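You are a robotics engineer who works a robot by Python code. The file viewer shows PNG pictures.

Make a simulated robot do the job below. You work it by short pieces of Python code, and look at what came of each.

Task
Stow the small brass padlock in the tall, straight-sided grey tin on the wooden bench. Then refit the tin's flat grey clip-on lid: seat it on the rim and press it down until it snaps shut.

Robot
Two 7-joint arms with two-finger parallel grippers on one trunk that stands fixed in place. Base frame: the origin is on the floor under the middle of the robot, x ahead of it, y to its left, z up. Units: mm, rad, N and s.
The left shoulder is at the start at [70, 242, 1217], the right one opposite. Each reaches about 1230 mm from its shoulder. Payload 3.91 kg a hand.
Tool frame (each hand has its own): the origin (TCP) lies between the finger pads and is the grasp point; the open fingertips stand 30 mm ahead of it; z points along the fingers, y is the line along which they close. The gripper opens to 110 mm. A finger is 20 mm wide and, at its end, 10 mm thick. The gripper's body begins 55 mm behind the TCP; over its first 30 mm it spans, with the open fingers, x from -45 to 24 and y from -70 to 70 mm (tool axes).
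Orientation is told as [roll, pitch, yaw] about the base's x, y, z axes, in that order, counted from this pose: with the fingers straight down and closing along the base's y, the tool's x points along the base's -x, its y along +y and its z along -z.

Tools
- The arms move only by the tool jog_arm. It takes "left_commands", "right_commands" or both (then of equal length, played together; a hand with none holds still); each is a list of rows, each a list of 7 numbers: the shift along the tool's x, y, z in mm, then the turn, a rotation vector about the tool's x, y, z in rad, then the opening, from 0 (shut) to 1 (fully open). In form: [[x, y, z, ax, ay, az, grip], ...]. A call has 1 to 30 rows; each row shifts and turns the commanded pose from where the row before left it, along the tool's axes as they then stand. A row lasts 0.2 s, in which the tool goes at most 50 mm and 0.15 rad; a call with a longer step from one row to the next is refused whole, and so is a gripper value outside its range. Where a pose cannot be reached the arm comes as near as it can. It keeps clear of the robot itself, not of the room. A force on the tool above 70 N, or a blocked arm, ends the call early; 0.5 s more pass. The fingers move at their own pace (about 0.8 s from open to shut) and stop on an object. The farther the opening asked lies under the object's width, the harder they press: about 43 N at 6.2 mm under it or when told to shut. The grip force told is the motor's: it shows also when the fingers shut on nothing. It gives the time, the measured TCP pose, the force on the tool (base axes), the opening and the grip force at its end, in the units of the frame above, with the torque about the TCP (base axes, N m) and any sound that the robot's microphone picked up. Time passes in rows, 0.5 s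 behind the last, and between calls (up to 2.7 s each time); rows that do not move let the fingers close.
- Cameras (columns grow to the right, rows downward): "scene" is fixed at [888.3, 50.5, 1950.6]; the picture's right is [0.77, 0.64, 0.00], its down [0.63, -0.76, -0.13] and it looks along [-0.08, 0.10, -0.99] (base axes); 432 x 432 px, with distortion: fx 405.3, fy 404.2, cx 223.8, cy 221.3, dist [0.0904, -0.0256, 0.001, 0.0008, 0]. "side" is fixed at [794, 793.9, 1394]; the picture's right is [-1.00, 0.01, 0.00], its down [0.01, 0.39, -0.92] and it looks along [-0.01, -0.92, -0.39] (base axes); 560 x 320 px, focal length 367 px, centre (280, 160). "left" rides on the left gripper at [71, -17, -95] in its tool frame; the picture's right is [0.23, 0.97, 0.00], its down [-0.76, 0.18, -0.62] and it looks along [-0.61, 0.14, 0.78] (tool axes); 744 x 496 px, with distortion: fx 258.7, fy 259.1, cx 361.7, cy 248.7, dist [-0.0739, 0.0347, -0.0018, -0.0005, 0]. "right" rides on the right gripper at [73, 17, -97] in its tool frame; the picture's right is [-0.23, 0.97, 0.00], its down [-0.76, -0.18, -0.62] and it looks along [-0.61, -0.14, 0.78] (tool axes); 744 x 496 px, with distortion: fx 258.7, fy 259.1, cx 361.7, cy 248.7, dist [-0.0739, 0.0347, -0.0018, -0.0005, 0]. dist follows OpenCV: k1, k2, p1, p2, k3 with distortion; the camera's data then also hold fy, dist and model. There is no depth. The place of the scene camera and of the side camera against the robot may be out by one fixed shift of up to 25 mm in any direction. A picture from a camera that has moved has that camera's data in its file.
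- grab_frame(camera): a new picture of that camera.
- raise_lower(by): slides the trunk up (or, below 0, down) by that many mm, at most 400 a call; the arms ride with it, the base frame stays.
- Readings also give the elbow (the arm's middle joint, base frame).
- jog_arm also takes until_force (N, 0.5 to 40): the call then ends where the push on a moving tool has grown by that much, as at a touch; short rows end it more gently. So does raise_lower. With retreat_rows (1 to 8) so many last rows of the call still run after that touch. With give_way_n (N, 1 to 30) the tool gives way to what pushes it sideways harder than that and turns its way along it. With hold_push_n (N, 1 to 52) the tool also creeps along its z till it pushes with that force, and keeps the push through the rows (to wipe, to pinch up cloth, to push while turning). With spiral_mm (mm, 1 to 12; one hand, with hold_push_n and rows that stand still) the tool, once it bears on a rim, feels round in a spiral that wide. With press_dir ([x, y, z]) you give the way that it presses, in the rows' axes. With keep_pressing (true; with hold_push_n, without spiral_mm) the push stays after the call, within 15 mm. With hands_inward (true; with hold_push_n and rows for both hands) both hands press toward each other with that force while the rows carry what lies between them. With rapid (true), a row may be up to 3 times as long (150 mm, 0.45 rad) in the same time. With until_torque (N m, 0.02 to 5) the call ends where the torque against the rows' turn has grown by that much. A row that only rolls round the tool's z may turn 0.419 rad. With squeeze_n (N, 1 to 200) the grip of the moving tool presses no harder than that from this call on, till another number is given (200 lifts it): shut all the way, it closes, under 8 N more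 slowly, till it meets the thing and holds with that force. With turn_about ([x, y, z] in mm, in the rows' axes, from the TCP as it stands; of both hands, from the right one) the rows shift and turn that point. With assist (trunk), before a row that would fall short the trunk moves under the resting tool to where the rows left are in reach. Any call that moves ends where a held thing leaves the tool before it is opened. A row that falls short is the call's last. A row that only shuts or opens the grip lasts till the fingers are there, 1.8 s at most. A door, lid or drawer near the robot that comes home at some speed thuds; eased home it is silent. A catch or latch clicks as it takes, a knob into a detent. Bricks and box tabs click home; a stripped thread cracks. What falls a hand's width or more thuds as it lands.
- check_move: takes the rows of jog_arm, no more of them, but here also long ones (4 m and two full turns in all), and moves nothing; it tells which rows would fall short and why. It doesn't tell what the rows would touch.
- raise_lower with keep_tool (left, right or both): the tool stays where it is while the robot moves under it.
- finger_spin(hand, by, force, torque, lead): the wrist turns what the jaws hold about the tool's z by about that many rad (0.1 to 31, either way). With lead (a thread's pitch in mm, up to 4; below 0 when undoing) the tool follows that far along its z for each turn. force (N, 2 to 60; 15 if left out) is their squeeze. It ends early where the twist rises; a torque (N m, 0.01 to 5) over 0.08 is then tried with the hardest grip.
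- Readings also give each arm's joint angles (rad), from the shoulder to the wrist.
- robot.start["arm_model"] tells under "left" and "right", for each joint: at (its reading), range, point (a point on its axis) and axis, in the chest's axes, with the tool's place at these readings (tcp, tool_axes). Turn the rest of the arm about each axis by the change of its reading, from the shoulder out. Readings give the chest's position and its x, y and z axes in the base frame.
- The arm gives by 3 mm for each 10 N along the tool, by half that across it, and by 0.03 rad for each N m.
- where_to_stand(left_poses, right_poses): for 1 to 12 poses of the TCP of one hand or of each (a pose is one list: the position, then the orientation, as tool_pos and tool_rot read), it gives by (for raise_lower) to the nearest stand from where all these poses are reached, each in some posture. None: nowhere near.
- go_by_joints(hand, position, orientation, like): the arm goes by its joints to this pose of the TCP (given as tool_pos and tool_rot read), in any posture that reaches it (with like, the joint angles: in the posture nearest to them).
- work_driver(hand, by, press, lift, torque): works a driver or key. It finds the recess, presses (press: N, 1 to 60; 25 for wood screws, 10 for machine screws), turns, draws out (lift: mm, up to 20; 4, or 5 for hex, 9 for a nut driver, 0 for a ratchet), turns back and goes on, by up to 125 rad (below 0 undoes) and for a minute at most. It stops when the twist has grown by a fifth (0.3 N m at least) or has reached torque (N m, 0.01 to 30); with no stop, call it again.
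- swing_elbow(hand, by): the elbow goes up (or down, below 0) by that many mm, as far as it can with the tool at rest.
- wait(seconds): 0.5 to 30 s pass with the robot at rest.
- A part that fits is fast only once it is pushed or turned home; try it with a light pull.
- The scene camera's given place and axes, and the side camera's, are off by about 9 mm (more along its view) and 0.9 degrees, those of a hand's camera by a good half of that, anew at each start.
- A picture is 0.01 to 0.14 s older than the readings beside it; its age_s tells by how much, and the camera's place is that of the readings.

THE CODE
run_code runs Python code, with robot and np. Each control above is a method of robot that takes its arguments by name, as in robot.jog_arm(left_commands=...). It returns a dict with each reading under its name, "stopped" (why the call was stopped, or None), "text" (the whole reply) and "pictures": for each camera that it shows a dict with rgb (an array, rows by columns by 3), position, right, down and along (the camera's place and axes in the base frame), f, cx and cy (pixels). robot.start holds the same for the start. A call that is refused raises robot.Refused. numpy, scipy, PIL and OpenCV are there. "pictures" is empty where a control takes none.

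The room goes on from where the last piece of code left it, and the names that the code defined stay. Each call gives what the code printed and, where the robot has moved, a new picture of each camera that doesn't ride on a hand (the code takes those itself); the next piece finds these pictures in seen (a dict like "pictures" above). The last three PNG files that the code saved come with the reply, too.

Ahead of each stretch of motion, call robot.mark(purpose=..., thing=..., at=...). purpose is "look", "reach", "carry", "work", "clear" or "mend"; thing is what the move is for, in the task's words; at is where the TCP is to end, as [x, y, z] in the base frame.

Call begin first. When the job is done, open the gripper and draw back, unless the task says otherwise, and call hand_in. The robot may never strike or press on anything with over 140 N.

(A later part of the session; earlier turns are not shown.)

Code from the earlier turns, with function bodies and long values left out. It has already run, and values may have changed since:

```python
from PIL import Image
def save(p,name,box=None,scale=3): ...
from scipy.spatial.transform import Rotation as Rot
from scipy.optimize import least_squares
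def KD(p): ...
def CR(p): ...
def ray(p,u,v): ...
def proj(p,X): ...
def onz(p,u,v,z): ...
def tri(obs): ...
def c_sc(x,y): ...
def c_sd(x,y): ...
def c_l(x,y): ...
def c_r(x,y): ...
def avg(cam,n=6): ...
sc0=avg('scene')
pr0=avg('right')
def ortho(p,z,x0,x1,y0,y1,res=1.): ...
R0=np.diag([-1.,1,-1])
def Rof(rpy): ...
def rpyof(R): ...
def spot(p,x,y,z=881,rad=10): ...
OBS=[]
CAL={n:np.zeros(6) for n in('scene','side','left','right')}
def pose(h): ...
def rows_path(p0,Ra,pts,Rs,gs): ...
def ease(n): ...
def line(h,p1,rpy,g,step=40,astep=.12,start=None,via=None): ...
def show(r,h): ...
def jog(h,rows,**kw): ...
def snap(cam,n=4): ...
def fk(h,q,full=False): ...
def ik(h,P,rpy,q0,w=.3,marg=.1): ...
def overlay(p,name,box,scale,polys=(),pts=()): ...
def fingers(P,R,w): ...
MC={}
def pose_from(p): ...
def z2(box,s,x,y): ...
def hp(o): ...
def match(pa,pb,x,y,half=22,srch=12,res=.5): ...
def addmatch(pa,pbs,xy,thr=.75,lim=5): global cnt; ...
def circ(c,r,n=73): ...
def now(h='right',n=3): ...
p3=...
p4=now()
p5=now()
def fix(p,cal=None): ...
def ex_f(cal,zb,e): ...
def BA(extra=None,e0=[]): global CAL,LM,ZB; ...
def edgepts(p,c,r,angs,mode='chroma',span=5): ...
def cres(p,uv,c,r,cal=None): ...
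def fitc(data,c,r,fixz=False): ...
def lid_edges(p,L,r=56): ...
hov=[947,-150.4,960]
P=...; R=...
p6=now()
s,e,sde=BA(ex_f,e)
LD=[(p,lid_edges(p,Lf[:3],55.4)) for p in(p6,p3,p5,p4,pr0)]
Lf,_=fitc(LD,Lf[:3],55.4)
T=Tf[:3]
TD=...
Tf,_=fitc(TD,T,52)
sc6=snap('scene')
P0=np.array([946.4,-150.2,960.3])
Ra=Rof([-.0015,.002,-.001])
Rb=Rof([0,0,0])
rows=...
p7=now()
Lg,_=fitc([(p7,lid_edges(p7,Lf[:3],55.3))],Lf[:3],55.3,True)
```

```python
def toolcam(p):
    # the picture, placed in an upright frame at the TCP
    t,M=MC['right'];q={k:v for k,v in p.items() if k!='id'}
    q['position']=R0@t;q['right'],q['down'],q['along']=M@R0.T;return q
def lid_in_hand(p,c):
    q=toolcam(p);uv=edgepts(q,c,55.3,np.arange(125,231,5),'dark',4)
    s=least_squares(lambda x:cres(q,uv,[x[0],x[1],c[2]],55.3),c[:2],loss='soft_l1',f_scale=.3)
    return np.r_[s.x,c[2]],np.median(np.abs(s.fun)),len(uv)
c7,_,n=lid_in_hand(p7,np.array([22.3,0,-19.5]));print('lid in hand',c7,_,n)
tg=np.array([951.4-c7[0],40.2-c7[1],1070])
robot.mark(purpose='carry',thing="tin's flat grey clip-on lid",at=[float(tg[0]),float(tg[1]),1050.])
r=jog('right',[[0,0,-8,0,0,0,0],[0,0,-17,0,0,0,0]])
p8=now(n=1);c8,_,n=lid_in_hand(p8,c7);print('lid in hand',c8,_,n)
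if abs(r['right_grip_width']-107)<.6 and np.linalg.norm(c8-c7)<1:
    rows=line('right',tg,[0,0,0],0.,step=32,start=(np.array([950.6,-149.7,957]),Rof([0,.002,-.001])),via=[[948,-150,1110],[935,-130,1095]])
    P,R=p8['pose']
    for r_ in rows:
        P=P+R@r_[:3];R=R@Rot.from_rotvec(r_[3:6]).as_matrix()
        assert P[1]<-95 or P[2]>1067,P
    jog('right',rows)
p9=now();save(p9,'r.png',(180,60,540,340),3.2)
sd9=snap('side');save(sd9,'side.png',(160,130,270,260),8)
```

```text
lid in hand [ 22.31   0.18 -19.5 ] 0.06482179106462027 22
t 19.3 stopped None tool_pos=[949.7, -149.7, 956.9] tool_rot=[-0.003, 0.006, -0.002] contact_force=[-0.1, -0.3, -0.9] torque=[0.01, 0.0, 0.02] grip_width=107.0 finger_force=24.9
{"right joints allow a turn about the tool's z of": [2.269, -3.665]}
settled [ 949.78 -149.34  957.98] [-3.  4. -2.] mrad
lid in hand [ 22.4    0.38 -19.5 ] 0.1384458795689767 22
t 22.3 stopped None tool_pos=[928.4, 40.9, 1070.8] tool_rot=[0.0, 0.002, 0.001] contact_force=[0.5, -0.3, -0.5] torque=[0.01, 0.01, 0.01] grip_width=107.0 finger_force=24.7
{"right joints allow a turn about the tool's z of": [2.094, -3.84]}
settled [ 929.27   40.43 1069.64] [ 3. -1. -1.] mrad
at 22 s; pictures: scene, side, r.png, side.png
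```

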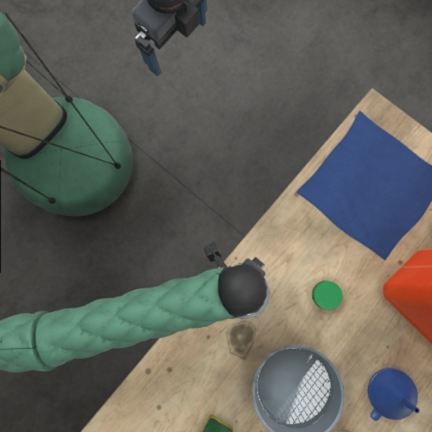

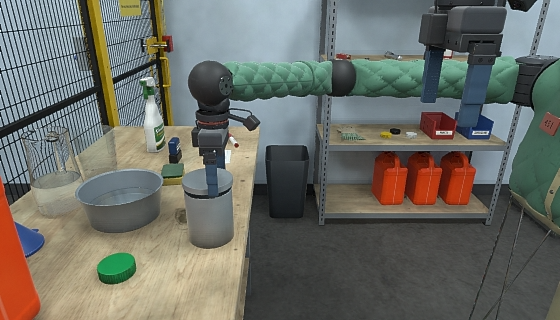

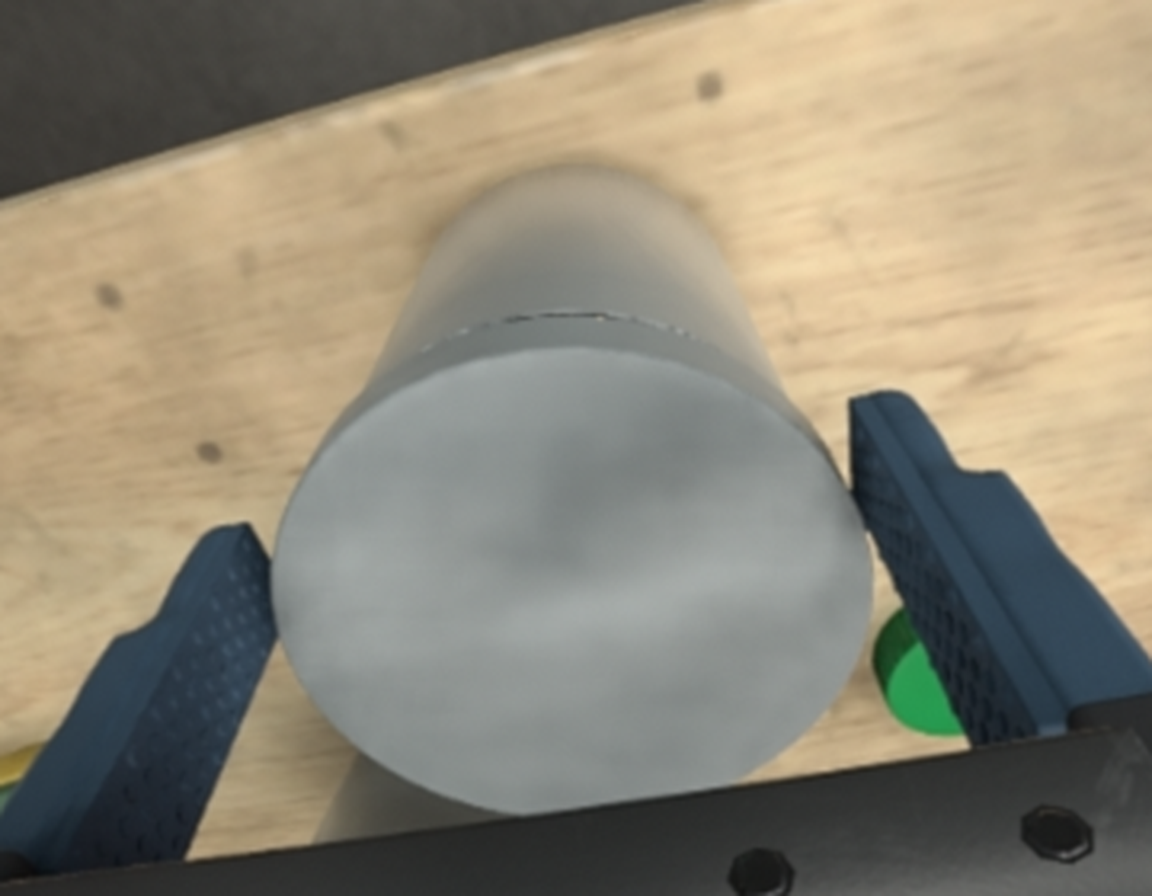

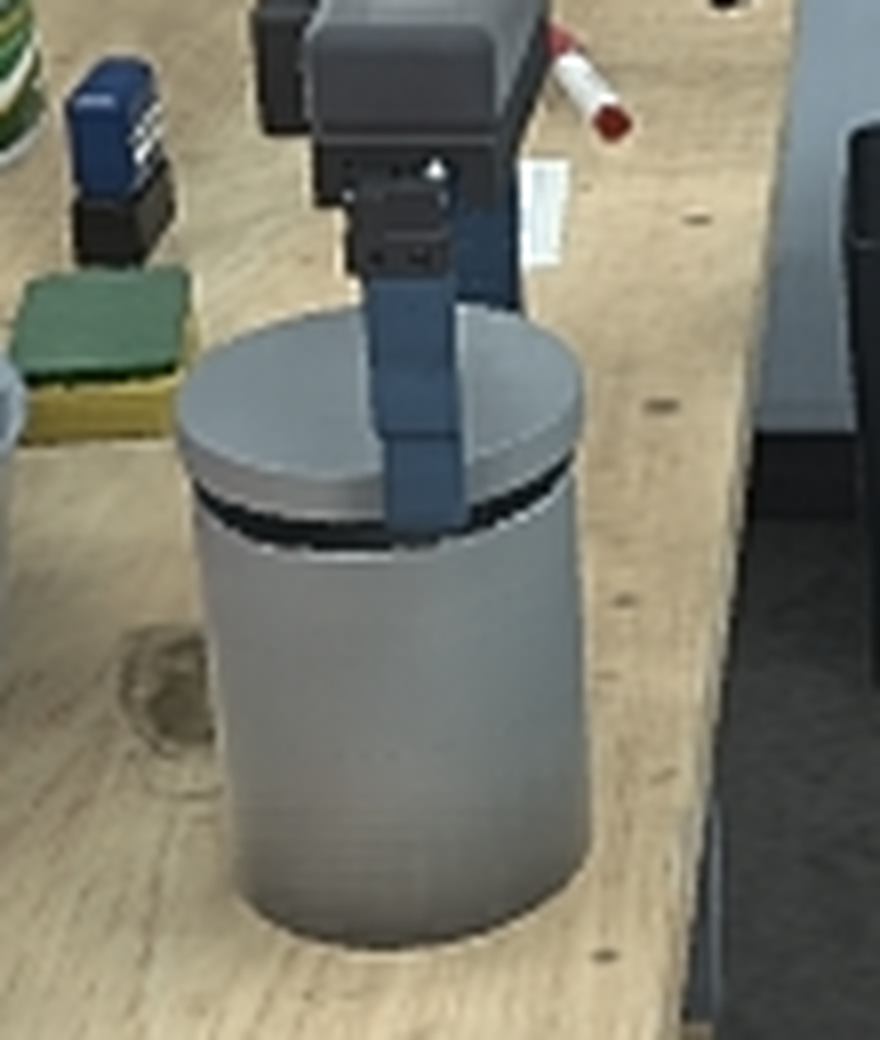

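```python
def refine(p,name):
    p['id']=name;CAL[name]=np.zeros(6);ob=[]
    for k in('S2','S3','S4','S5','S6','S7'):
        if k in('S3','S4','S5') and proj(fix(p),LM[k])[0][0]>165: continue
        ob.append((LM[k],spot(fix(p),*LM[k][:2],z=ZB,rad=7 if k in('S6','S7') else 11)))
    for x,y in[(965,175),(930,180),(980,240),(990,295),(920,260)]:
        m,dx,dy=match(p5,p,x,y)
        if m>.75 and np.hypot(dx,dy)<4: ob.append((np.array([x,y,ZB]),proj(fix(p),[x+dx,y+dy,ZB])[0]))
    X=np.array([o[0] for o in ob]);U=np.array([o[1] for o in ob])
    f=lambda x:np.r_[((proj(fix(p,{**CAL,name:x}),X)-U)/.3).ravel(),x[:3]/.5,x[3:]/.002]
    s=least_squares(f,np.zeros(6),x_scale='jac',loss='soft_l1');CAL[name]=s.x;print(len(ob),'pts',s.x[:3],np.degrees(s.x[3:]),s.cost)
refine(p9,'h9')
c=p9['pose'][0]+c7
def lid_top(p,c):
    return np.vstack([edgepts(p,c,55.3,np.arange(125,231,5),'dark',2),edgepts(p,c,55.3,np.r_[np.arange(-80,-45,5),np.arange(50,85,5)],'chroma',2)])
uv=lid_top(p9,c)
s=least_squares(lambda x:cres(p9,uv,x,55.3),c,loss='soft_l1',f_scale=.3);print('lid top',s.x,np.median(np.abs(s.fun)),c);Lc=s.x
Tc=np.array([951.4,40.15,1026.2])
overlay(p9,'r.png',(260,100,460,240),6,[circ(Lc,55.3)],[circ(Tc,52.8),circ([Tc[0],Tc[1],ZB],52.8),circ([Tc[0],Tc[1],980],52.8)])
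overlay(sd9,'side.png',(175,160,245,215),15,[circ(Lc,55.3),circ(Lc-[0,0,13.5],55.3)],[circ(Tc,52.8)])
```

```text
11 pts [ 0.   -0.02 -0.04] [-0.01 -0.11 -0.01] 1.4473418289473043
lid top [ 951.25   40.23 1050.95] 0.13054458411993153 [ 951.58   40.61 1050.14]
at 22 s; pictures: r.png, side.png
```

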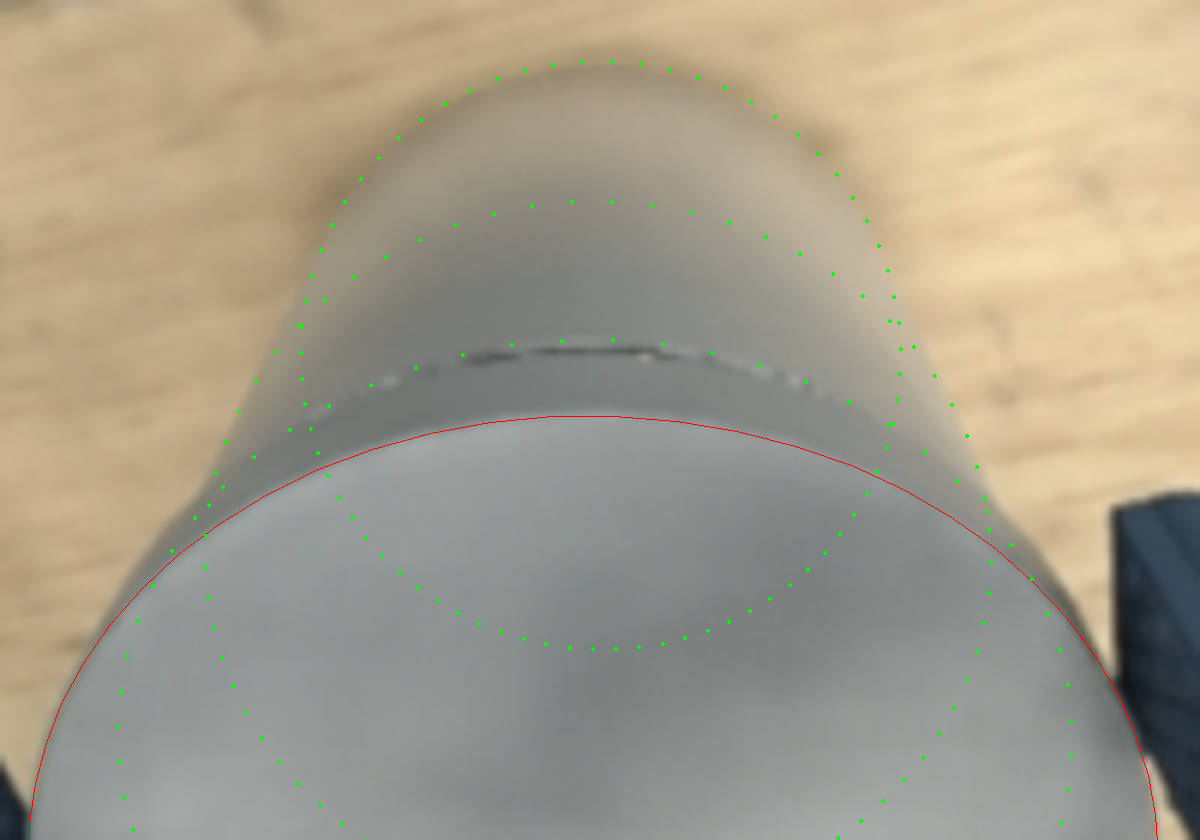

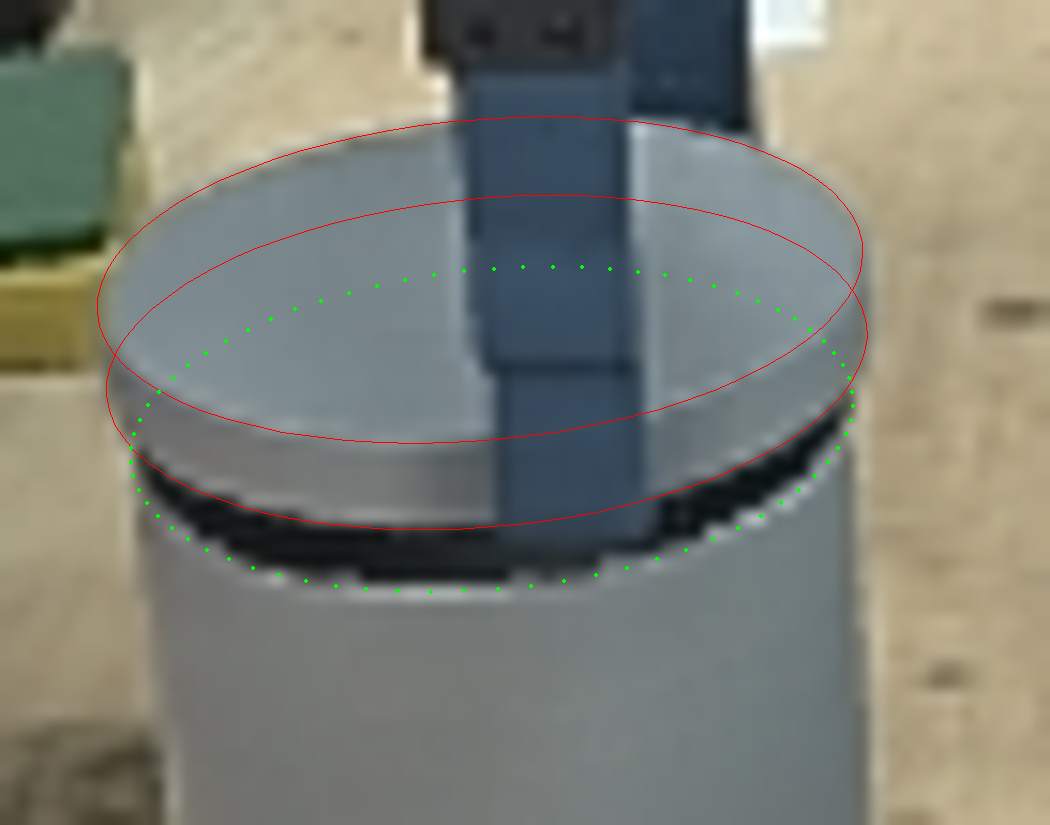

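```python
rows=[[-.1,0,3,0,0,0,0]]*3+[[0,0,1.5,0,0,0,0]]*11
r=jog('right',rows,until_force=4);print(r['text'][:200])
p10=now();refine(p10,'h10')
c=p10['pose'][0]+c7+[0,0,.6];uv=lid_top(p10,c)
s=least_squares(lambda x:cres(p10,uv,x,55.3),c,loss='soft_l1',f_scale=.3);print('lid top',s.x,np.median(np.abs(s.fun)),c);Lc=s.x
sd10=snap('side')
overlay(p10,'r.png',(240,100,480,330),4.5,[circ(Lc,55.3)],[circ([Tc[0],Tc[1],ZB],52.8)])
overlay(sd10,'side.png',(175,160,245,215),15,[circ(Lc,55.3),circ(Lc-[0,0,13.5],55.3)],[circ(Tc,52.8)])
```

```text
t 25.6 stopped stopped in row 14 (right hand): the force on the tool changed by as much as was asked; the commanded pose now lies on the row's line, as far along as the tool got tool_pos=[927.5, 38.3, 1049.3] tool_rot=[0.0, 0.002, -0.001] contact_force=[0.0, -0.2, -0.2] torque=[-0.01, 0.02, 0.03] grip_width=107.0 finger_force=25.3
{"right joints allow a turn about the tool's z of": [2.094, -3.84], 'stopped in row 14 (right hand)': "the force on the tool changed by as much as was asked; the commanded pose now lies on the row's line, as far along as the tool got"}
t: 25.6
left_tool_pos: [571.7, 293.3, 1300.2]
left_tool_rot: [-0.001, 0.003, 0.0]
left_contact_force: [0.4, 0.2, 0.1]
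left_torque: [-0.02, 0.02, -0.04]
left_grip_width: 109.8
left_finger_force: 0.1
le
settled [ 929.33   38.83 1049.24] [ 1. -0. -1.] mrad
11 pts [ 0.52 -0.14  0.28] [ 0.02 -0.02  0.06] 2.713130657764583
lid top [ 951.54   39.24 1030.19] 0.13415692485345332 [ 951.64   39.01 1030.34]
at 26 s; pictures: scene, side, r.png, side.png
```

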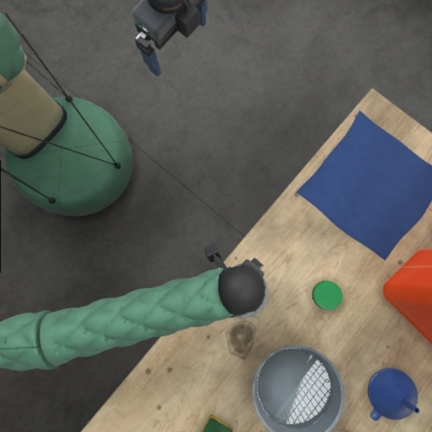

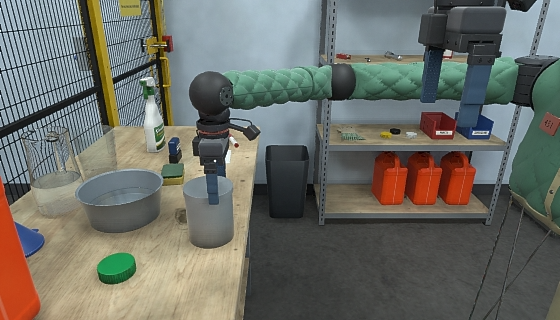

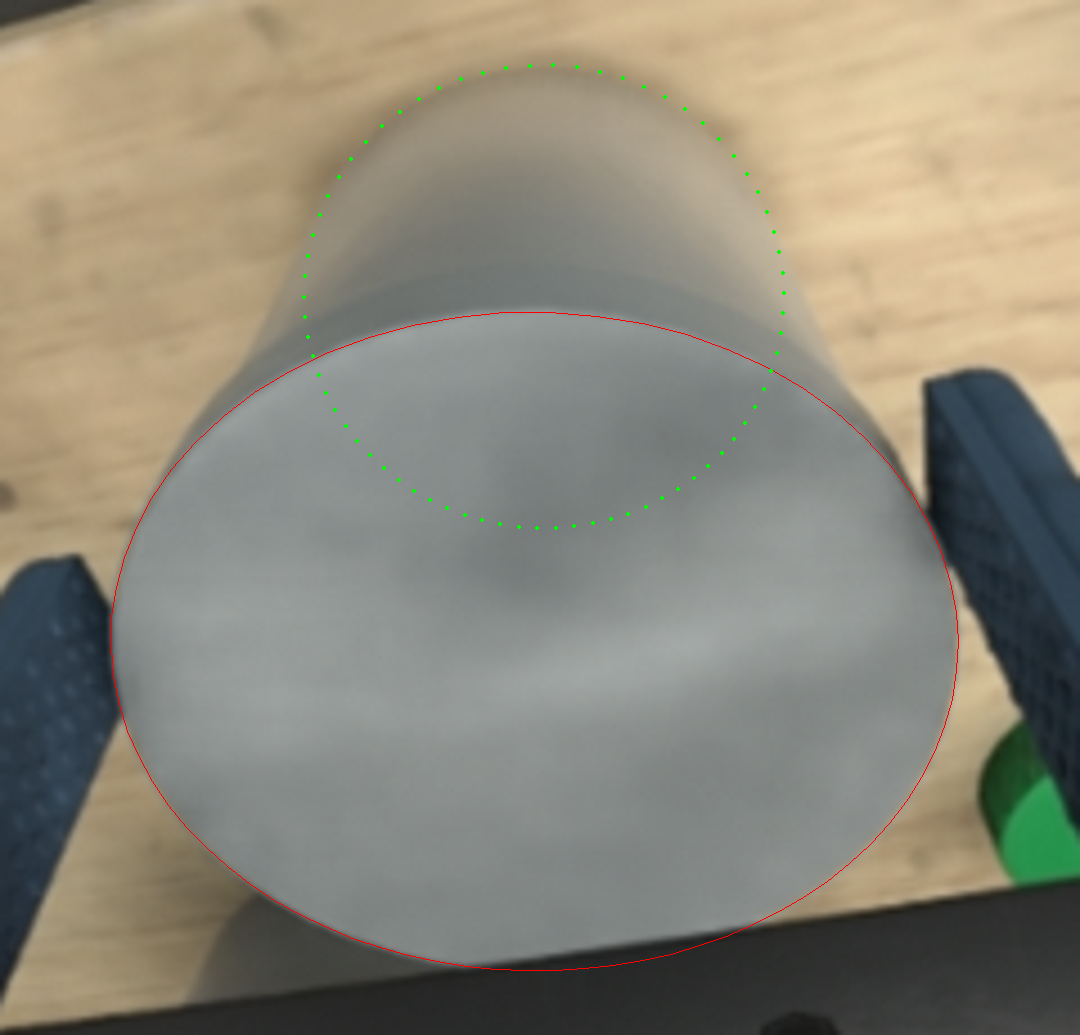

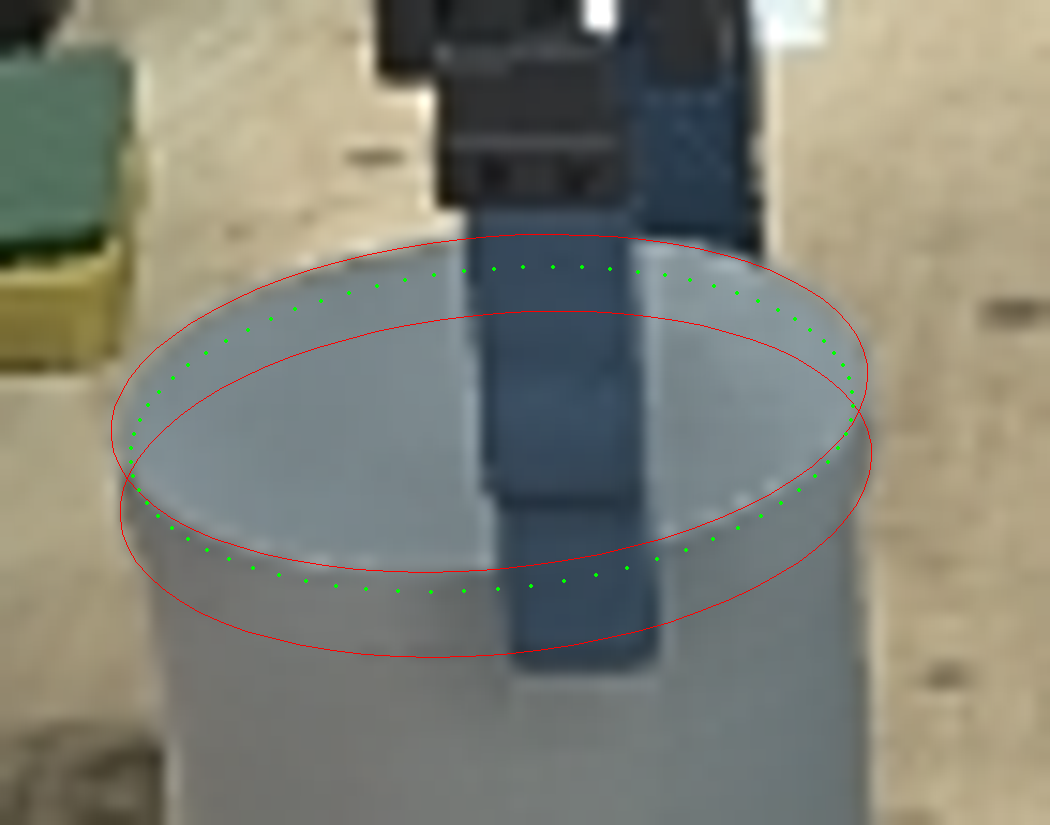

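```python
robot.mark(purpose='work',thing="tin's flat grey clip-on lid",at=[929.3,39,1046.5])
r=jog('right',[[0,0,0,0,0,0,0]]*8,hold_push_n=35,squeeze_n=200);print(r['text'])
def lidcheck(name,c=None):
    p=now();refine(p,name)
    c=p['pose'][0]+c7+[0,0,.6] if c is None else c;uv=lid_top(p,c)
    s=least_squares(lambda x:cres(p,uv,x,55.3),c,loss='soft_l1',f_scale=.3);print('lid top',s.x,np.median(np.abs(s.fun)),c);Lc=s.x
    sd_=snap('side')
    overlay(p,'r.png',(240,100,480,330),4.5,[circ(Lc,55.3)],[circ([Tc[0],Tc[1],ZB],52.8)])
    overlay(sd_,'side.png',(175,160,245,215),15,[circ(Lc,55.3),circ(Lc-[0,0,13.5],55.3)],[circ(Tc,52.8)])
    return p,sd_,Lc
p11,sd11,L11=lidcheck('h11')
```

```text
t 27.3 stopped None tool_pos=[927.7, 39.3, 1047.8] tool_rot=[0.0, -0.012, -0.002] contact_force=[-1.9, -1.7, 36.5] torque=[-0.08, -0.27, 0.0] grip_width=106.8 finger_force=42.4
{'left_mean force': [-0.16, 0.05, -0.22], 'right_mean force': [1.07, -0.14, 26.54], "right joints allow a turn about the tool's z of": [2.094, -3.84], 'heard': 'snap'}
t: 27.3
left_tool_pos: [569.2, 293.6, 1300.8]
left_tool_rot: [-0.001, 0.003, 0.0]
left_contact_force: [-0.3, 0.0, -0.8]
left_mean force: [-0.16, 0.05, -0.22]
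left_torque: [0.0, 0.02, 0.0]
left_grip_width: 109.8
left_finger_force: 0.1
left_joint angles: [-0.234, 2.351, 0.525, 2.136, 2.309, -1.323, 0.775]
left_elbow: [193.2, 613.3, 1592.7]
right_tool_pos: [927.7, 39.3, 1047.8]
right_tool_rot: [0.0, -0.012, -0.002]
right_contact_force: [-1.9, -1.7, 36.5]
right_mean force: [1.07, -0.14, 26.54]
right_torque: [-0.08, -0.27, 0.0]
right_grip_width: 106.8
right_finger_force: 42.4
right_joint angles: [1.517, 0.26, -1.422, 1.223, 1.463, -1.667, 0.953]
right_elbow: [600.2, -347.7, 1191.9]
right joints allow a turn about the tool's z of: [2.094, -3.84]
trunk travel left (down, up): [-661.0, 279.0]
chest position: [6.4, 3.2, 1214.6]
chest axes: [[1.0, -0.0001, -0.0054], [0.0, 1.0, -0.0022], [0.0054, 0.0022, 1.0]]
heard: snap
settled [ 928.61   40.12 1047.23] [  1. -17.   0.] mrad
11 pts [-0.03  0.18  0.19] [-0.   -0.08  0.08] 2.042162573507658
lid top [ 951.23   39.89 1028.77] 0.1401577907675744 [ 950.92   40.3  1028.33]
at 27 s; pictures: scene, side, r.png, side.png
```

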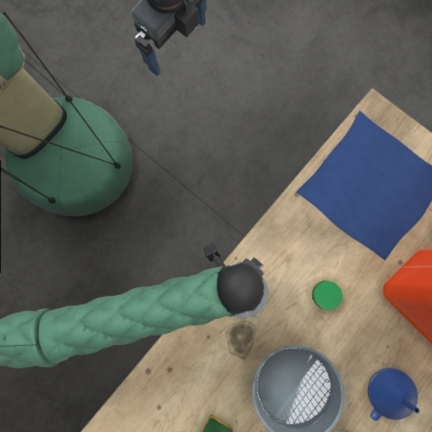

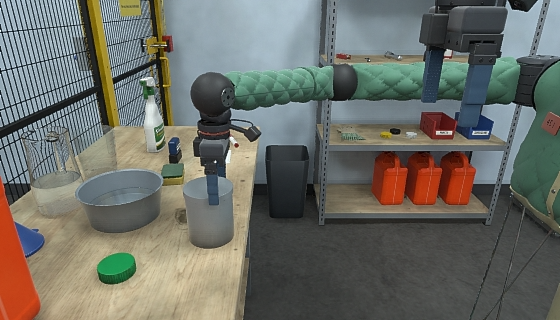

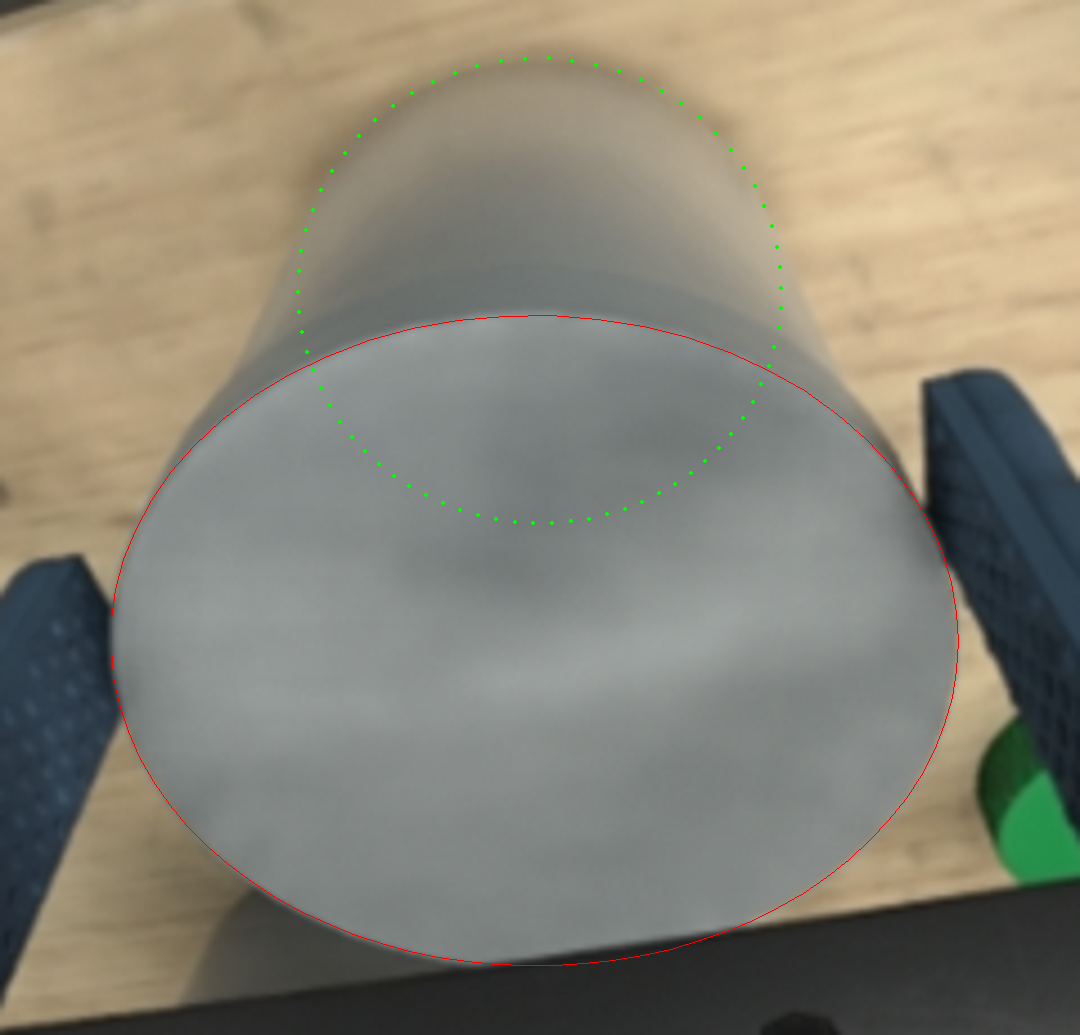

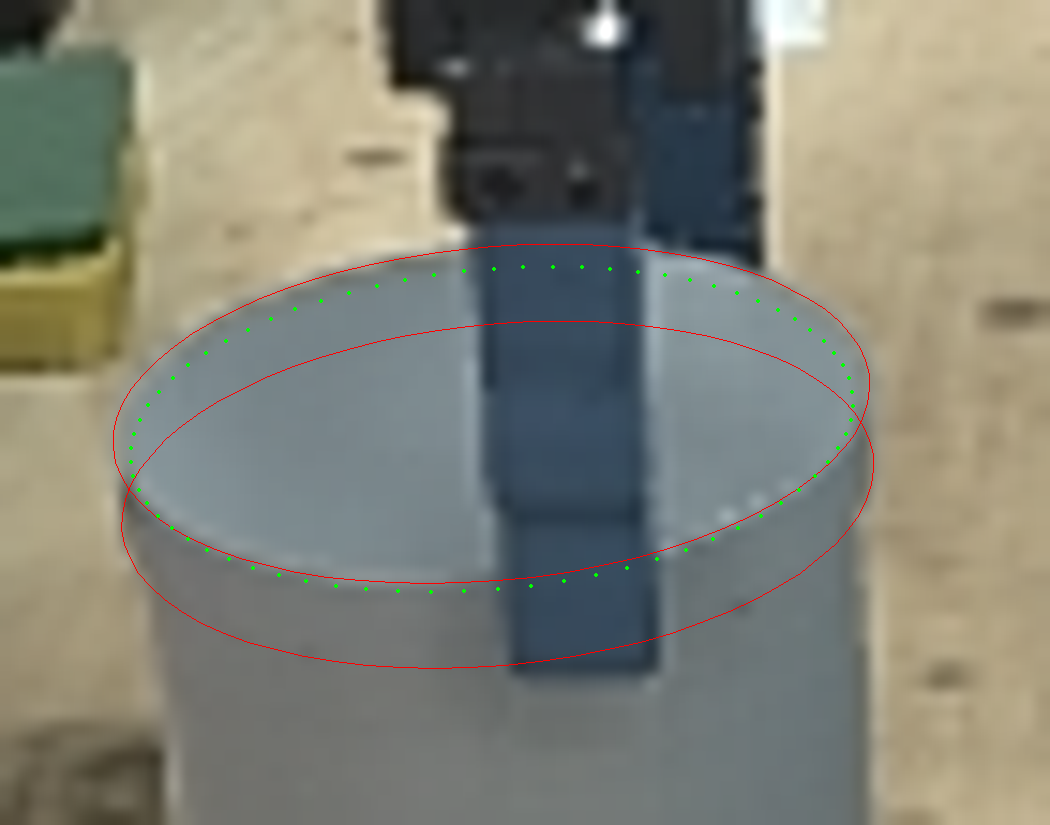

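```python
robot.mark(purpose='work',thing="tin's flat grey clip-on lid",at=[929,39.5,1053])
r=jog('right',[[0,0,-3.5,0,0,0,0]]*4+[[0,0,0,0,0,0,0]]*3)
p12,sd12,L12=lidcheck('h12')
a=[np.asarray(overlay(p,None,(175,165,245,255),7,[circ([Tc[0],Tc[1],ZB],52.8)])) for p in(sd11,sd12)]
Image.fromarray(np.hstack(a)).save('side.png')
```

```text
t 28.8 stopped None tool_pos=[928.1, 39.3, 1048.0] tool_rot=[-0.001, -0.003, -0.002] contact_force=[-0.9, 1.3, 6.3] torque=[0.0, -0.21, 0.03] grip_width=106.8 finger_force=41.8
{'left_mean force': [-0.42, -0.06, 0.02], 'right_mean force': [-0.57, 0.4, 7.08], "right joints allow a turn about the tool's z of": [2.094, -3.84]}
settled [ 928.58   38.98 1047.67] [ 2. -5. -1.] mrad
11 pts [0.86 0.26 0.5 ] [-0.09 -0.01  0.04] 3.744303971008818
lid top [ 951.69   39.69 1028.93] 0.15472576392473059 [ 950.89   39.16 1028.77]
at 29 s; pictures: scene, side, r.png, side.png
```

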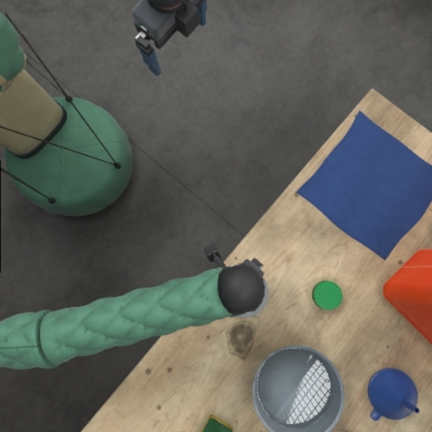

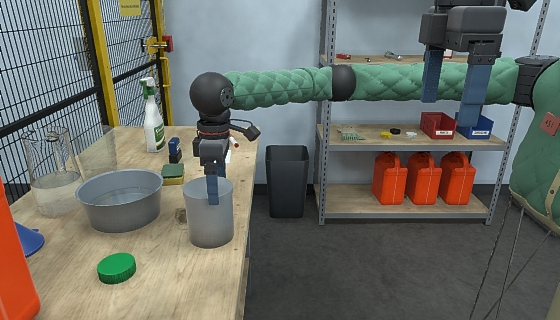

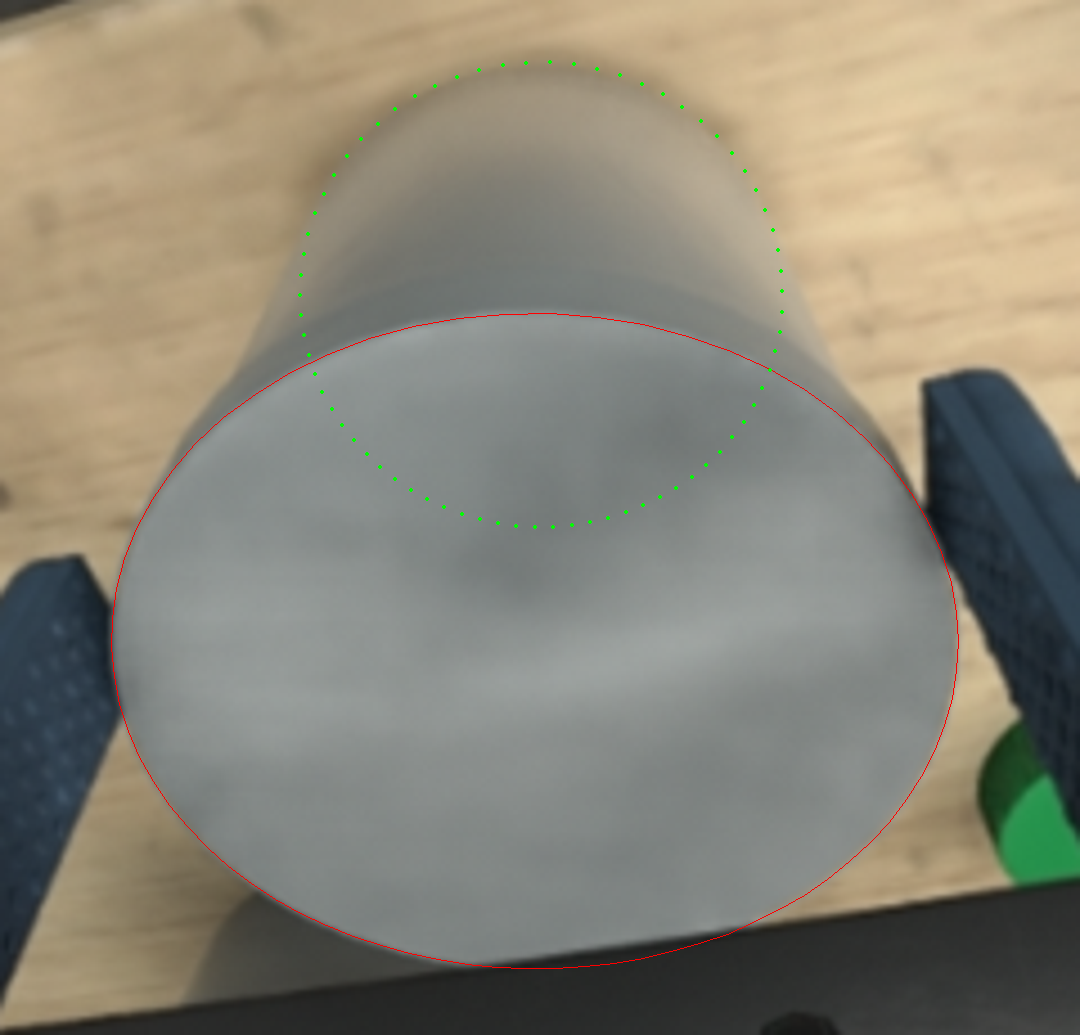

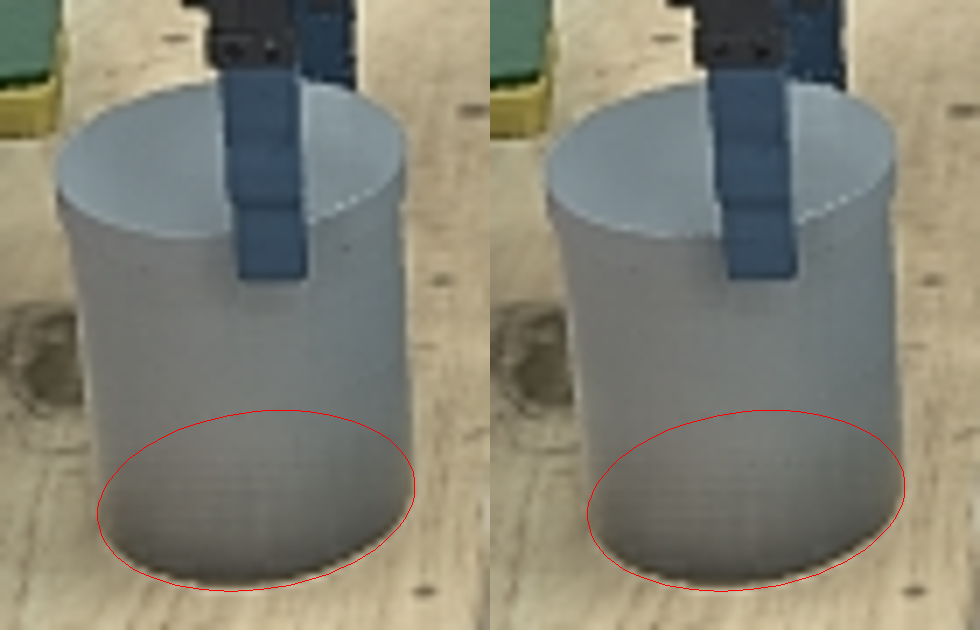

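```python
r=jog('right',[[0,0,-3.4,0,0,0,0]]*3+[[0,0,0,0,0,0,0]]*3)
p13,sd13,L13=lidcheck('h13')
a=[np.asarray(overlay(p,None,(175,165,245,255),7,[circ([Tc[0],Tc[1],ZB],52.8)])) for p in(sd11,sd13)]
Image.fromarray(np.hstack(a)).save('side.png')
```

```text
t 30.1 stopped None tool_pos=[927.9, 39.5, 1053.6] tool_rot=[0.0, 0.007, -0.002] contact_force=[-0.4, 0.3, -2.7] torque=[0.01, 0.09, 0.01] grip_width=106.8 finger_force=41.2
{'left_mean force': [-0.05, -0.06, 0.19], 'right_mean force': [0.09, -0.13, -2.41], "right joints allow a turn about the tool's z of": [2.094, -3.84]}
settled [ 929.61   39.92 1052.91] [1. 0. 1.] mrad
11 pts [-0.19 -0.15 -0.67] [ 0.11 -0.15  0.06] 3.292230887139185
lid top [ 951.15   39.41 1034.07] 0.1253386750144827 [ 951.92   40.1  1034.01]
at 30 s; pictures: scene, side, r.png, side.png
```

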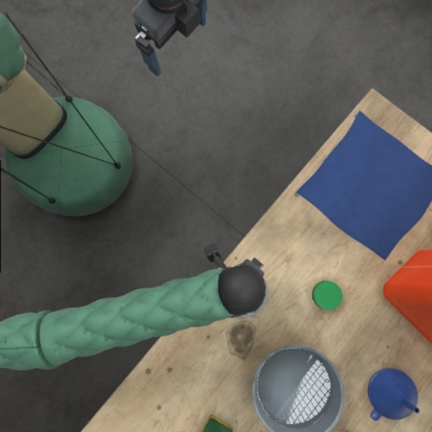

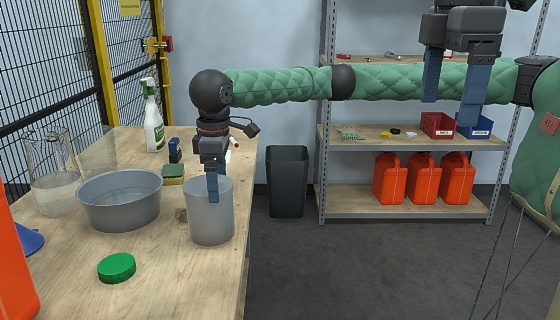

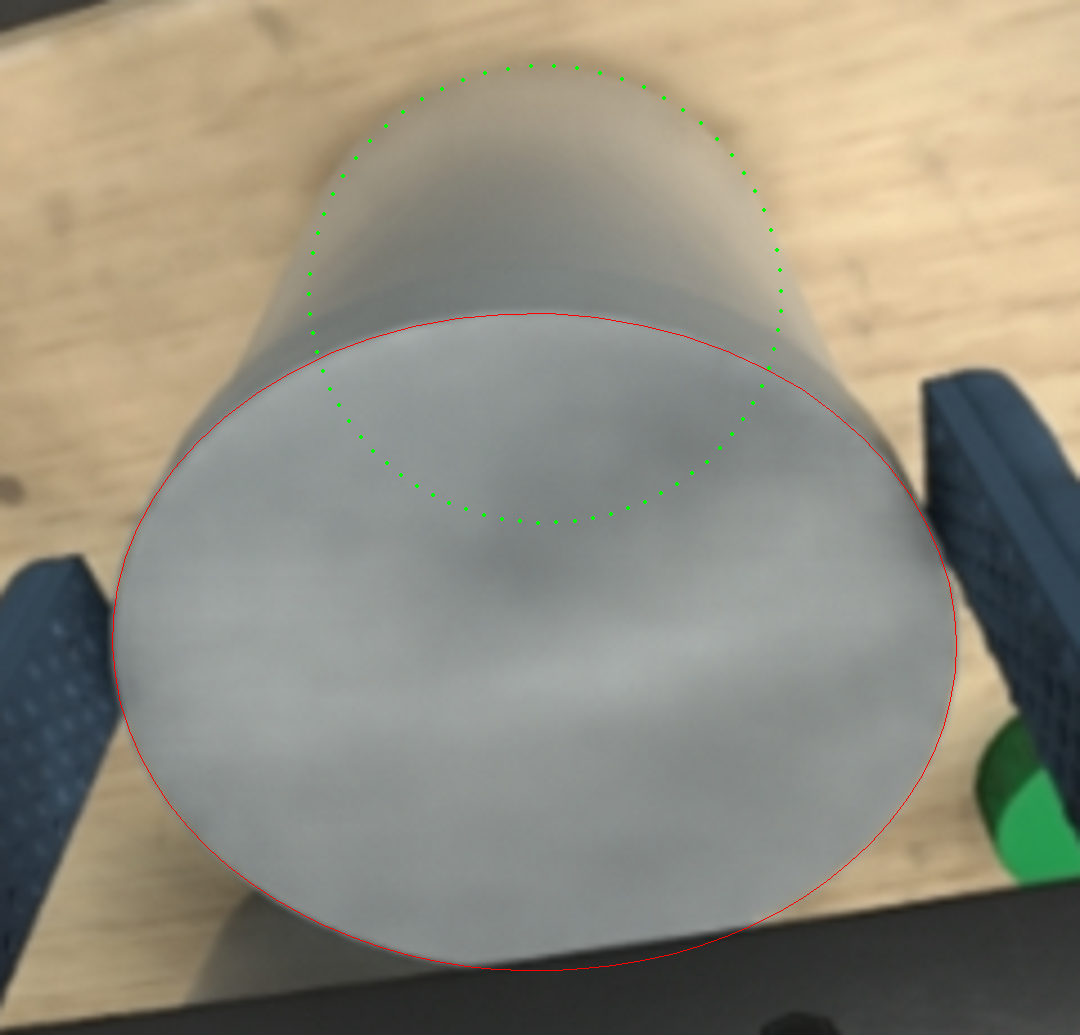

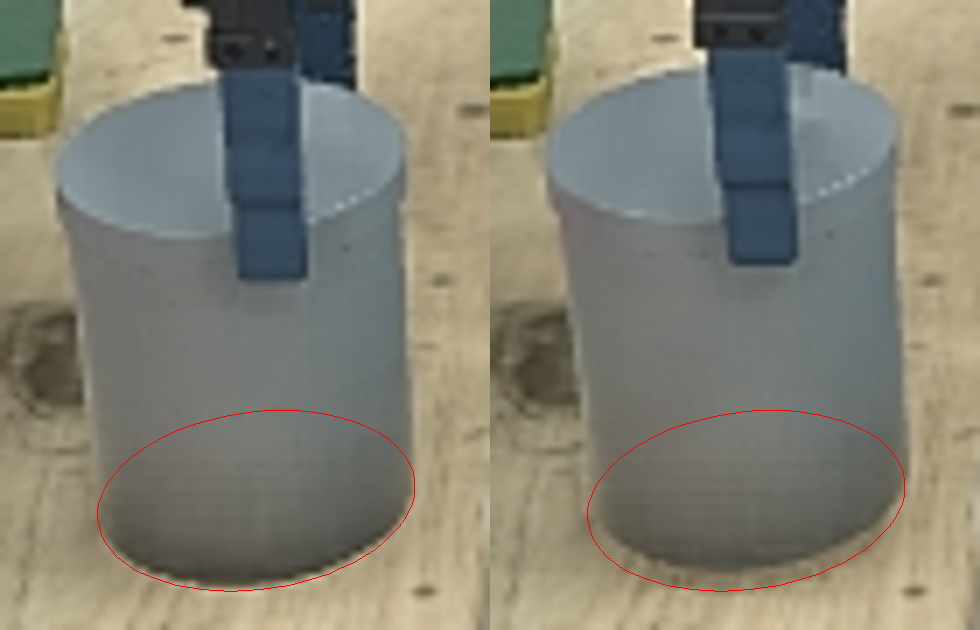

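```python
robot.mark(purpose='carry',thing='tall grey tin',at=[929,39.5,1048])
r=jog('right',[[0,0,2.5,0,0,0,0]]*3+[[0,0,0,0,0,0,0]]*2)
if r['right_mean force'][2]>-1:
    robot.mark(purpose='clear',thing="tin's flat grey clip-on lid",at=[820,10,1160])
    P=np.array([929,39.5,1047.]);Ra=Rof([0,0,0])
    rows=[[0,0,0,0,0,0,1.],[6,0,-1,0,0,0,1.]]+line('right',[820,10,1160],[0,0,0],1.,step=35,start=(P+[-6,0,1],Ra),via=[[880,39.5,1085]])
    r=jog('right',rows)
    sdF=snap('side');scF=snap('scene');pF=now()
    overlay(sdF,'side.png',(165,160,255,260),9,[circ([Tc[0],Tc[1],ZB],52.8),circ(L11,55.3)])
    Image.fromarray(np.hstack([sc0['rgb'],scF['rgb']]).astype(np.uint8)).resize((1296,648),Image.LANCZOS).save('scene.png')
    save(pF,'r.png',(200,150,540,380),3)
```

```text
t 31.4 stopped None tool_pos=[927.9, 38.4, 1048.3] tool_rot=[0.002, 0.001, -0.003] contact_force=[-1.2, -0.2, 1.1] torque=[-0.01, -0.06, -0.01] grip_width=106.8 finger_force=41.1
{'left_mean force': [0.0, -0.4, 0.08], 'right_mean force': [-0.34, -0.14, 0.13], "right joints allow a turn about the tool's z of": [2.094, -3.84]}
t 33.7 stopped None tool_pos=[819.2, 9.7, 1160.4] tool_rot=[0.0, 0.001, -0.001] contact_force=[0.7, 0.3, 0.5] torque=[0.02, 0.02, 0.02] grip_width=109.8 finger_force=0.0
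{"right joints allow a turn about the tool's z of": [1.745, -4.014]}
settled [ 820.21   10.19 1161.59] [-1.  1. -1.] mrad
at 34 s; pictures: scene, side, side.png, scene.png, r.png
```

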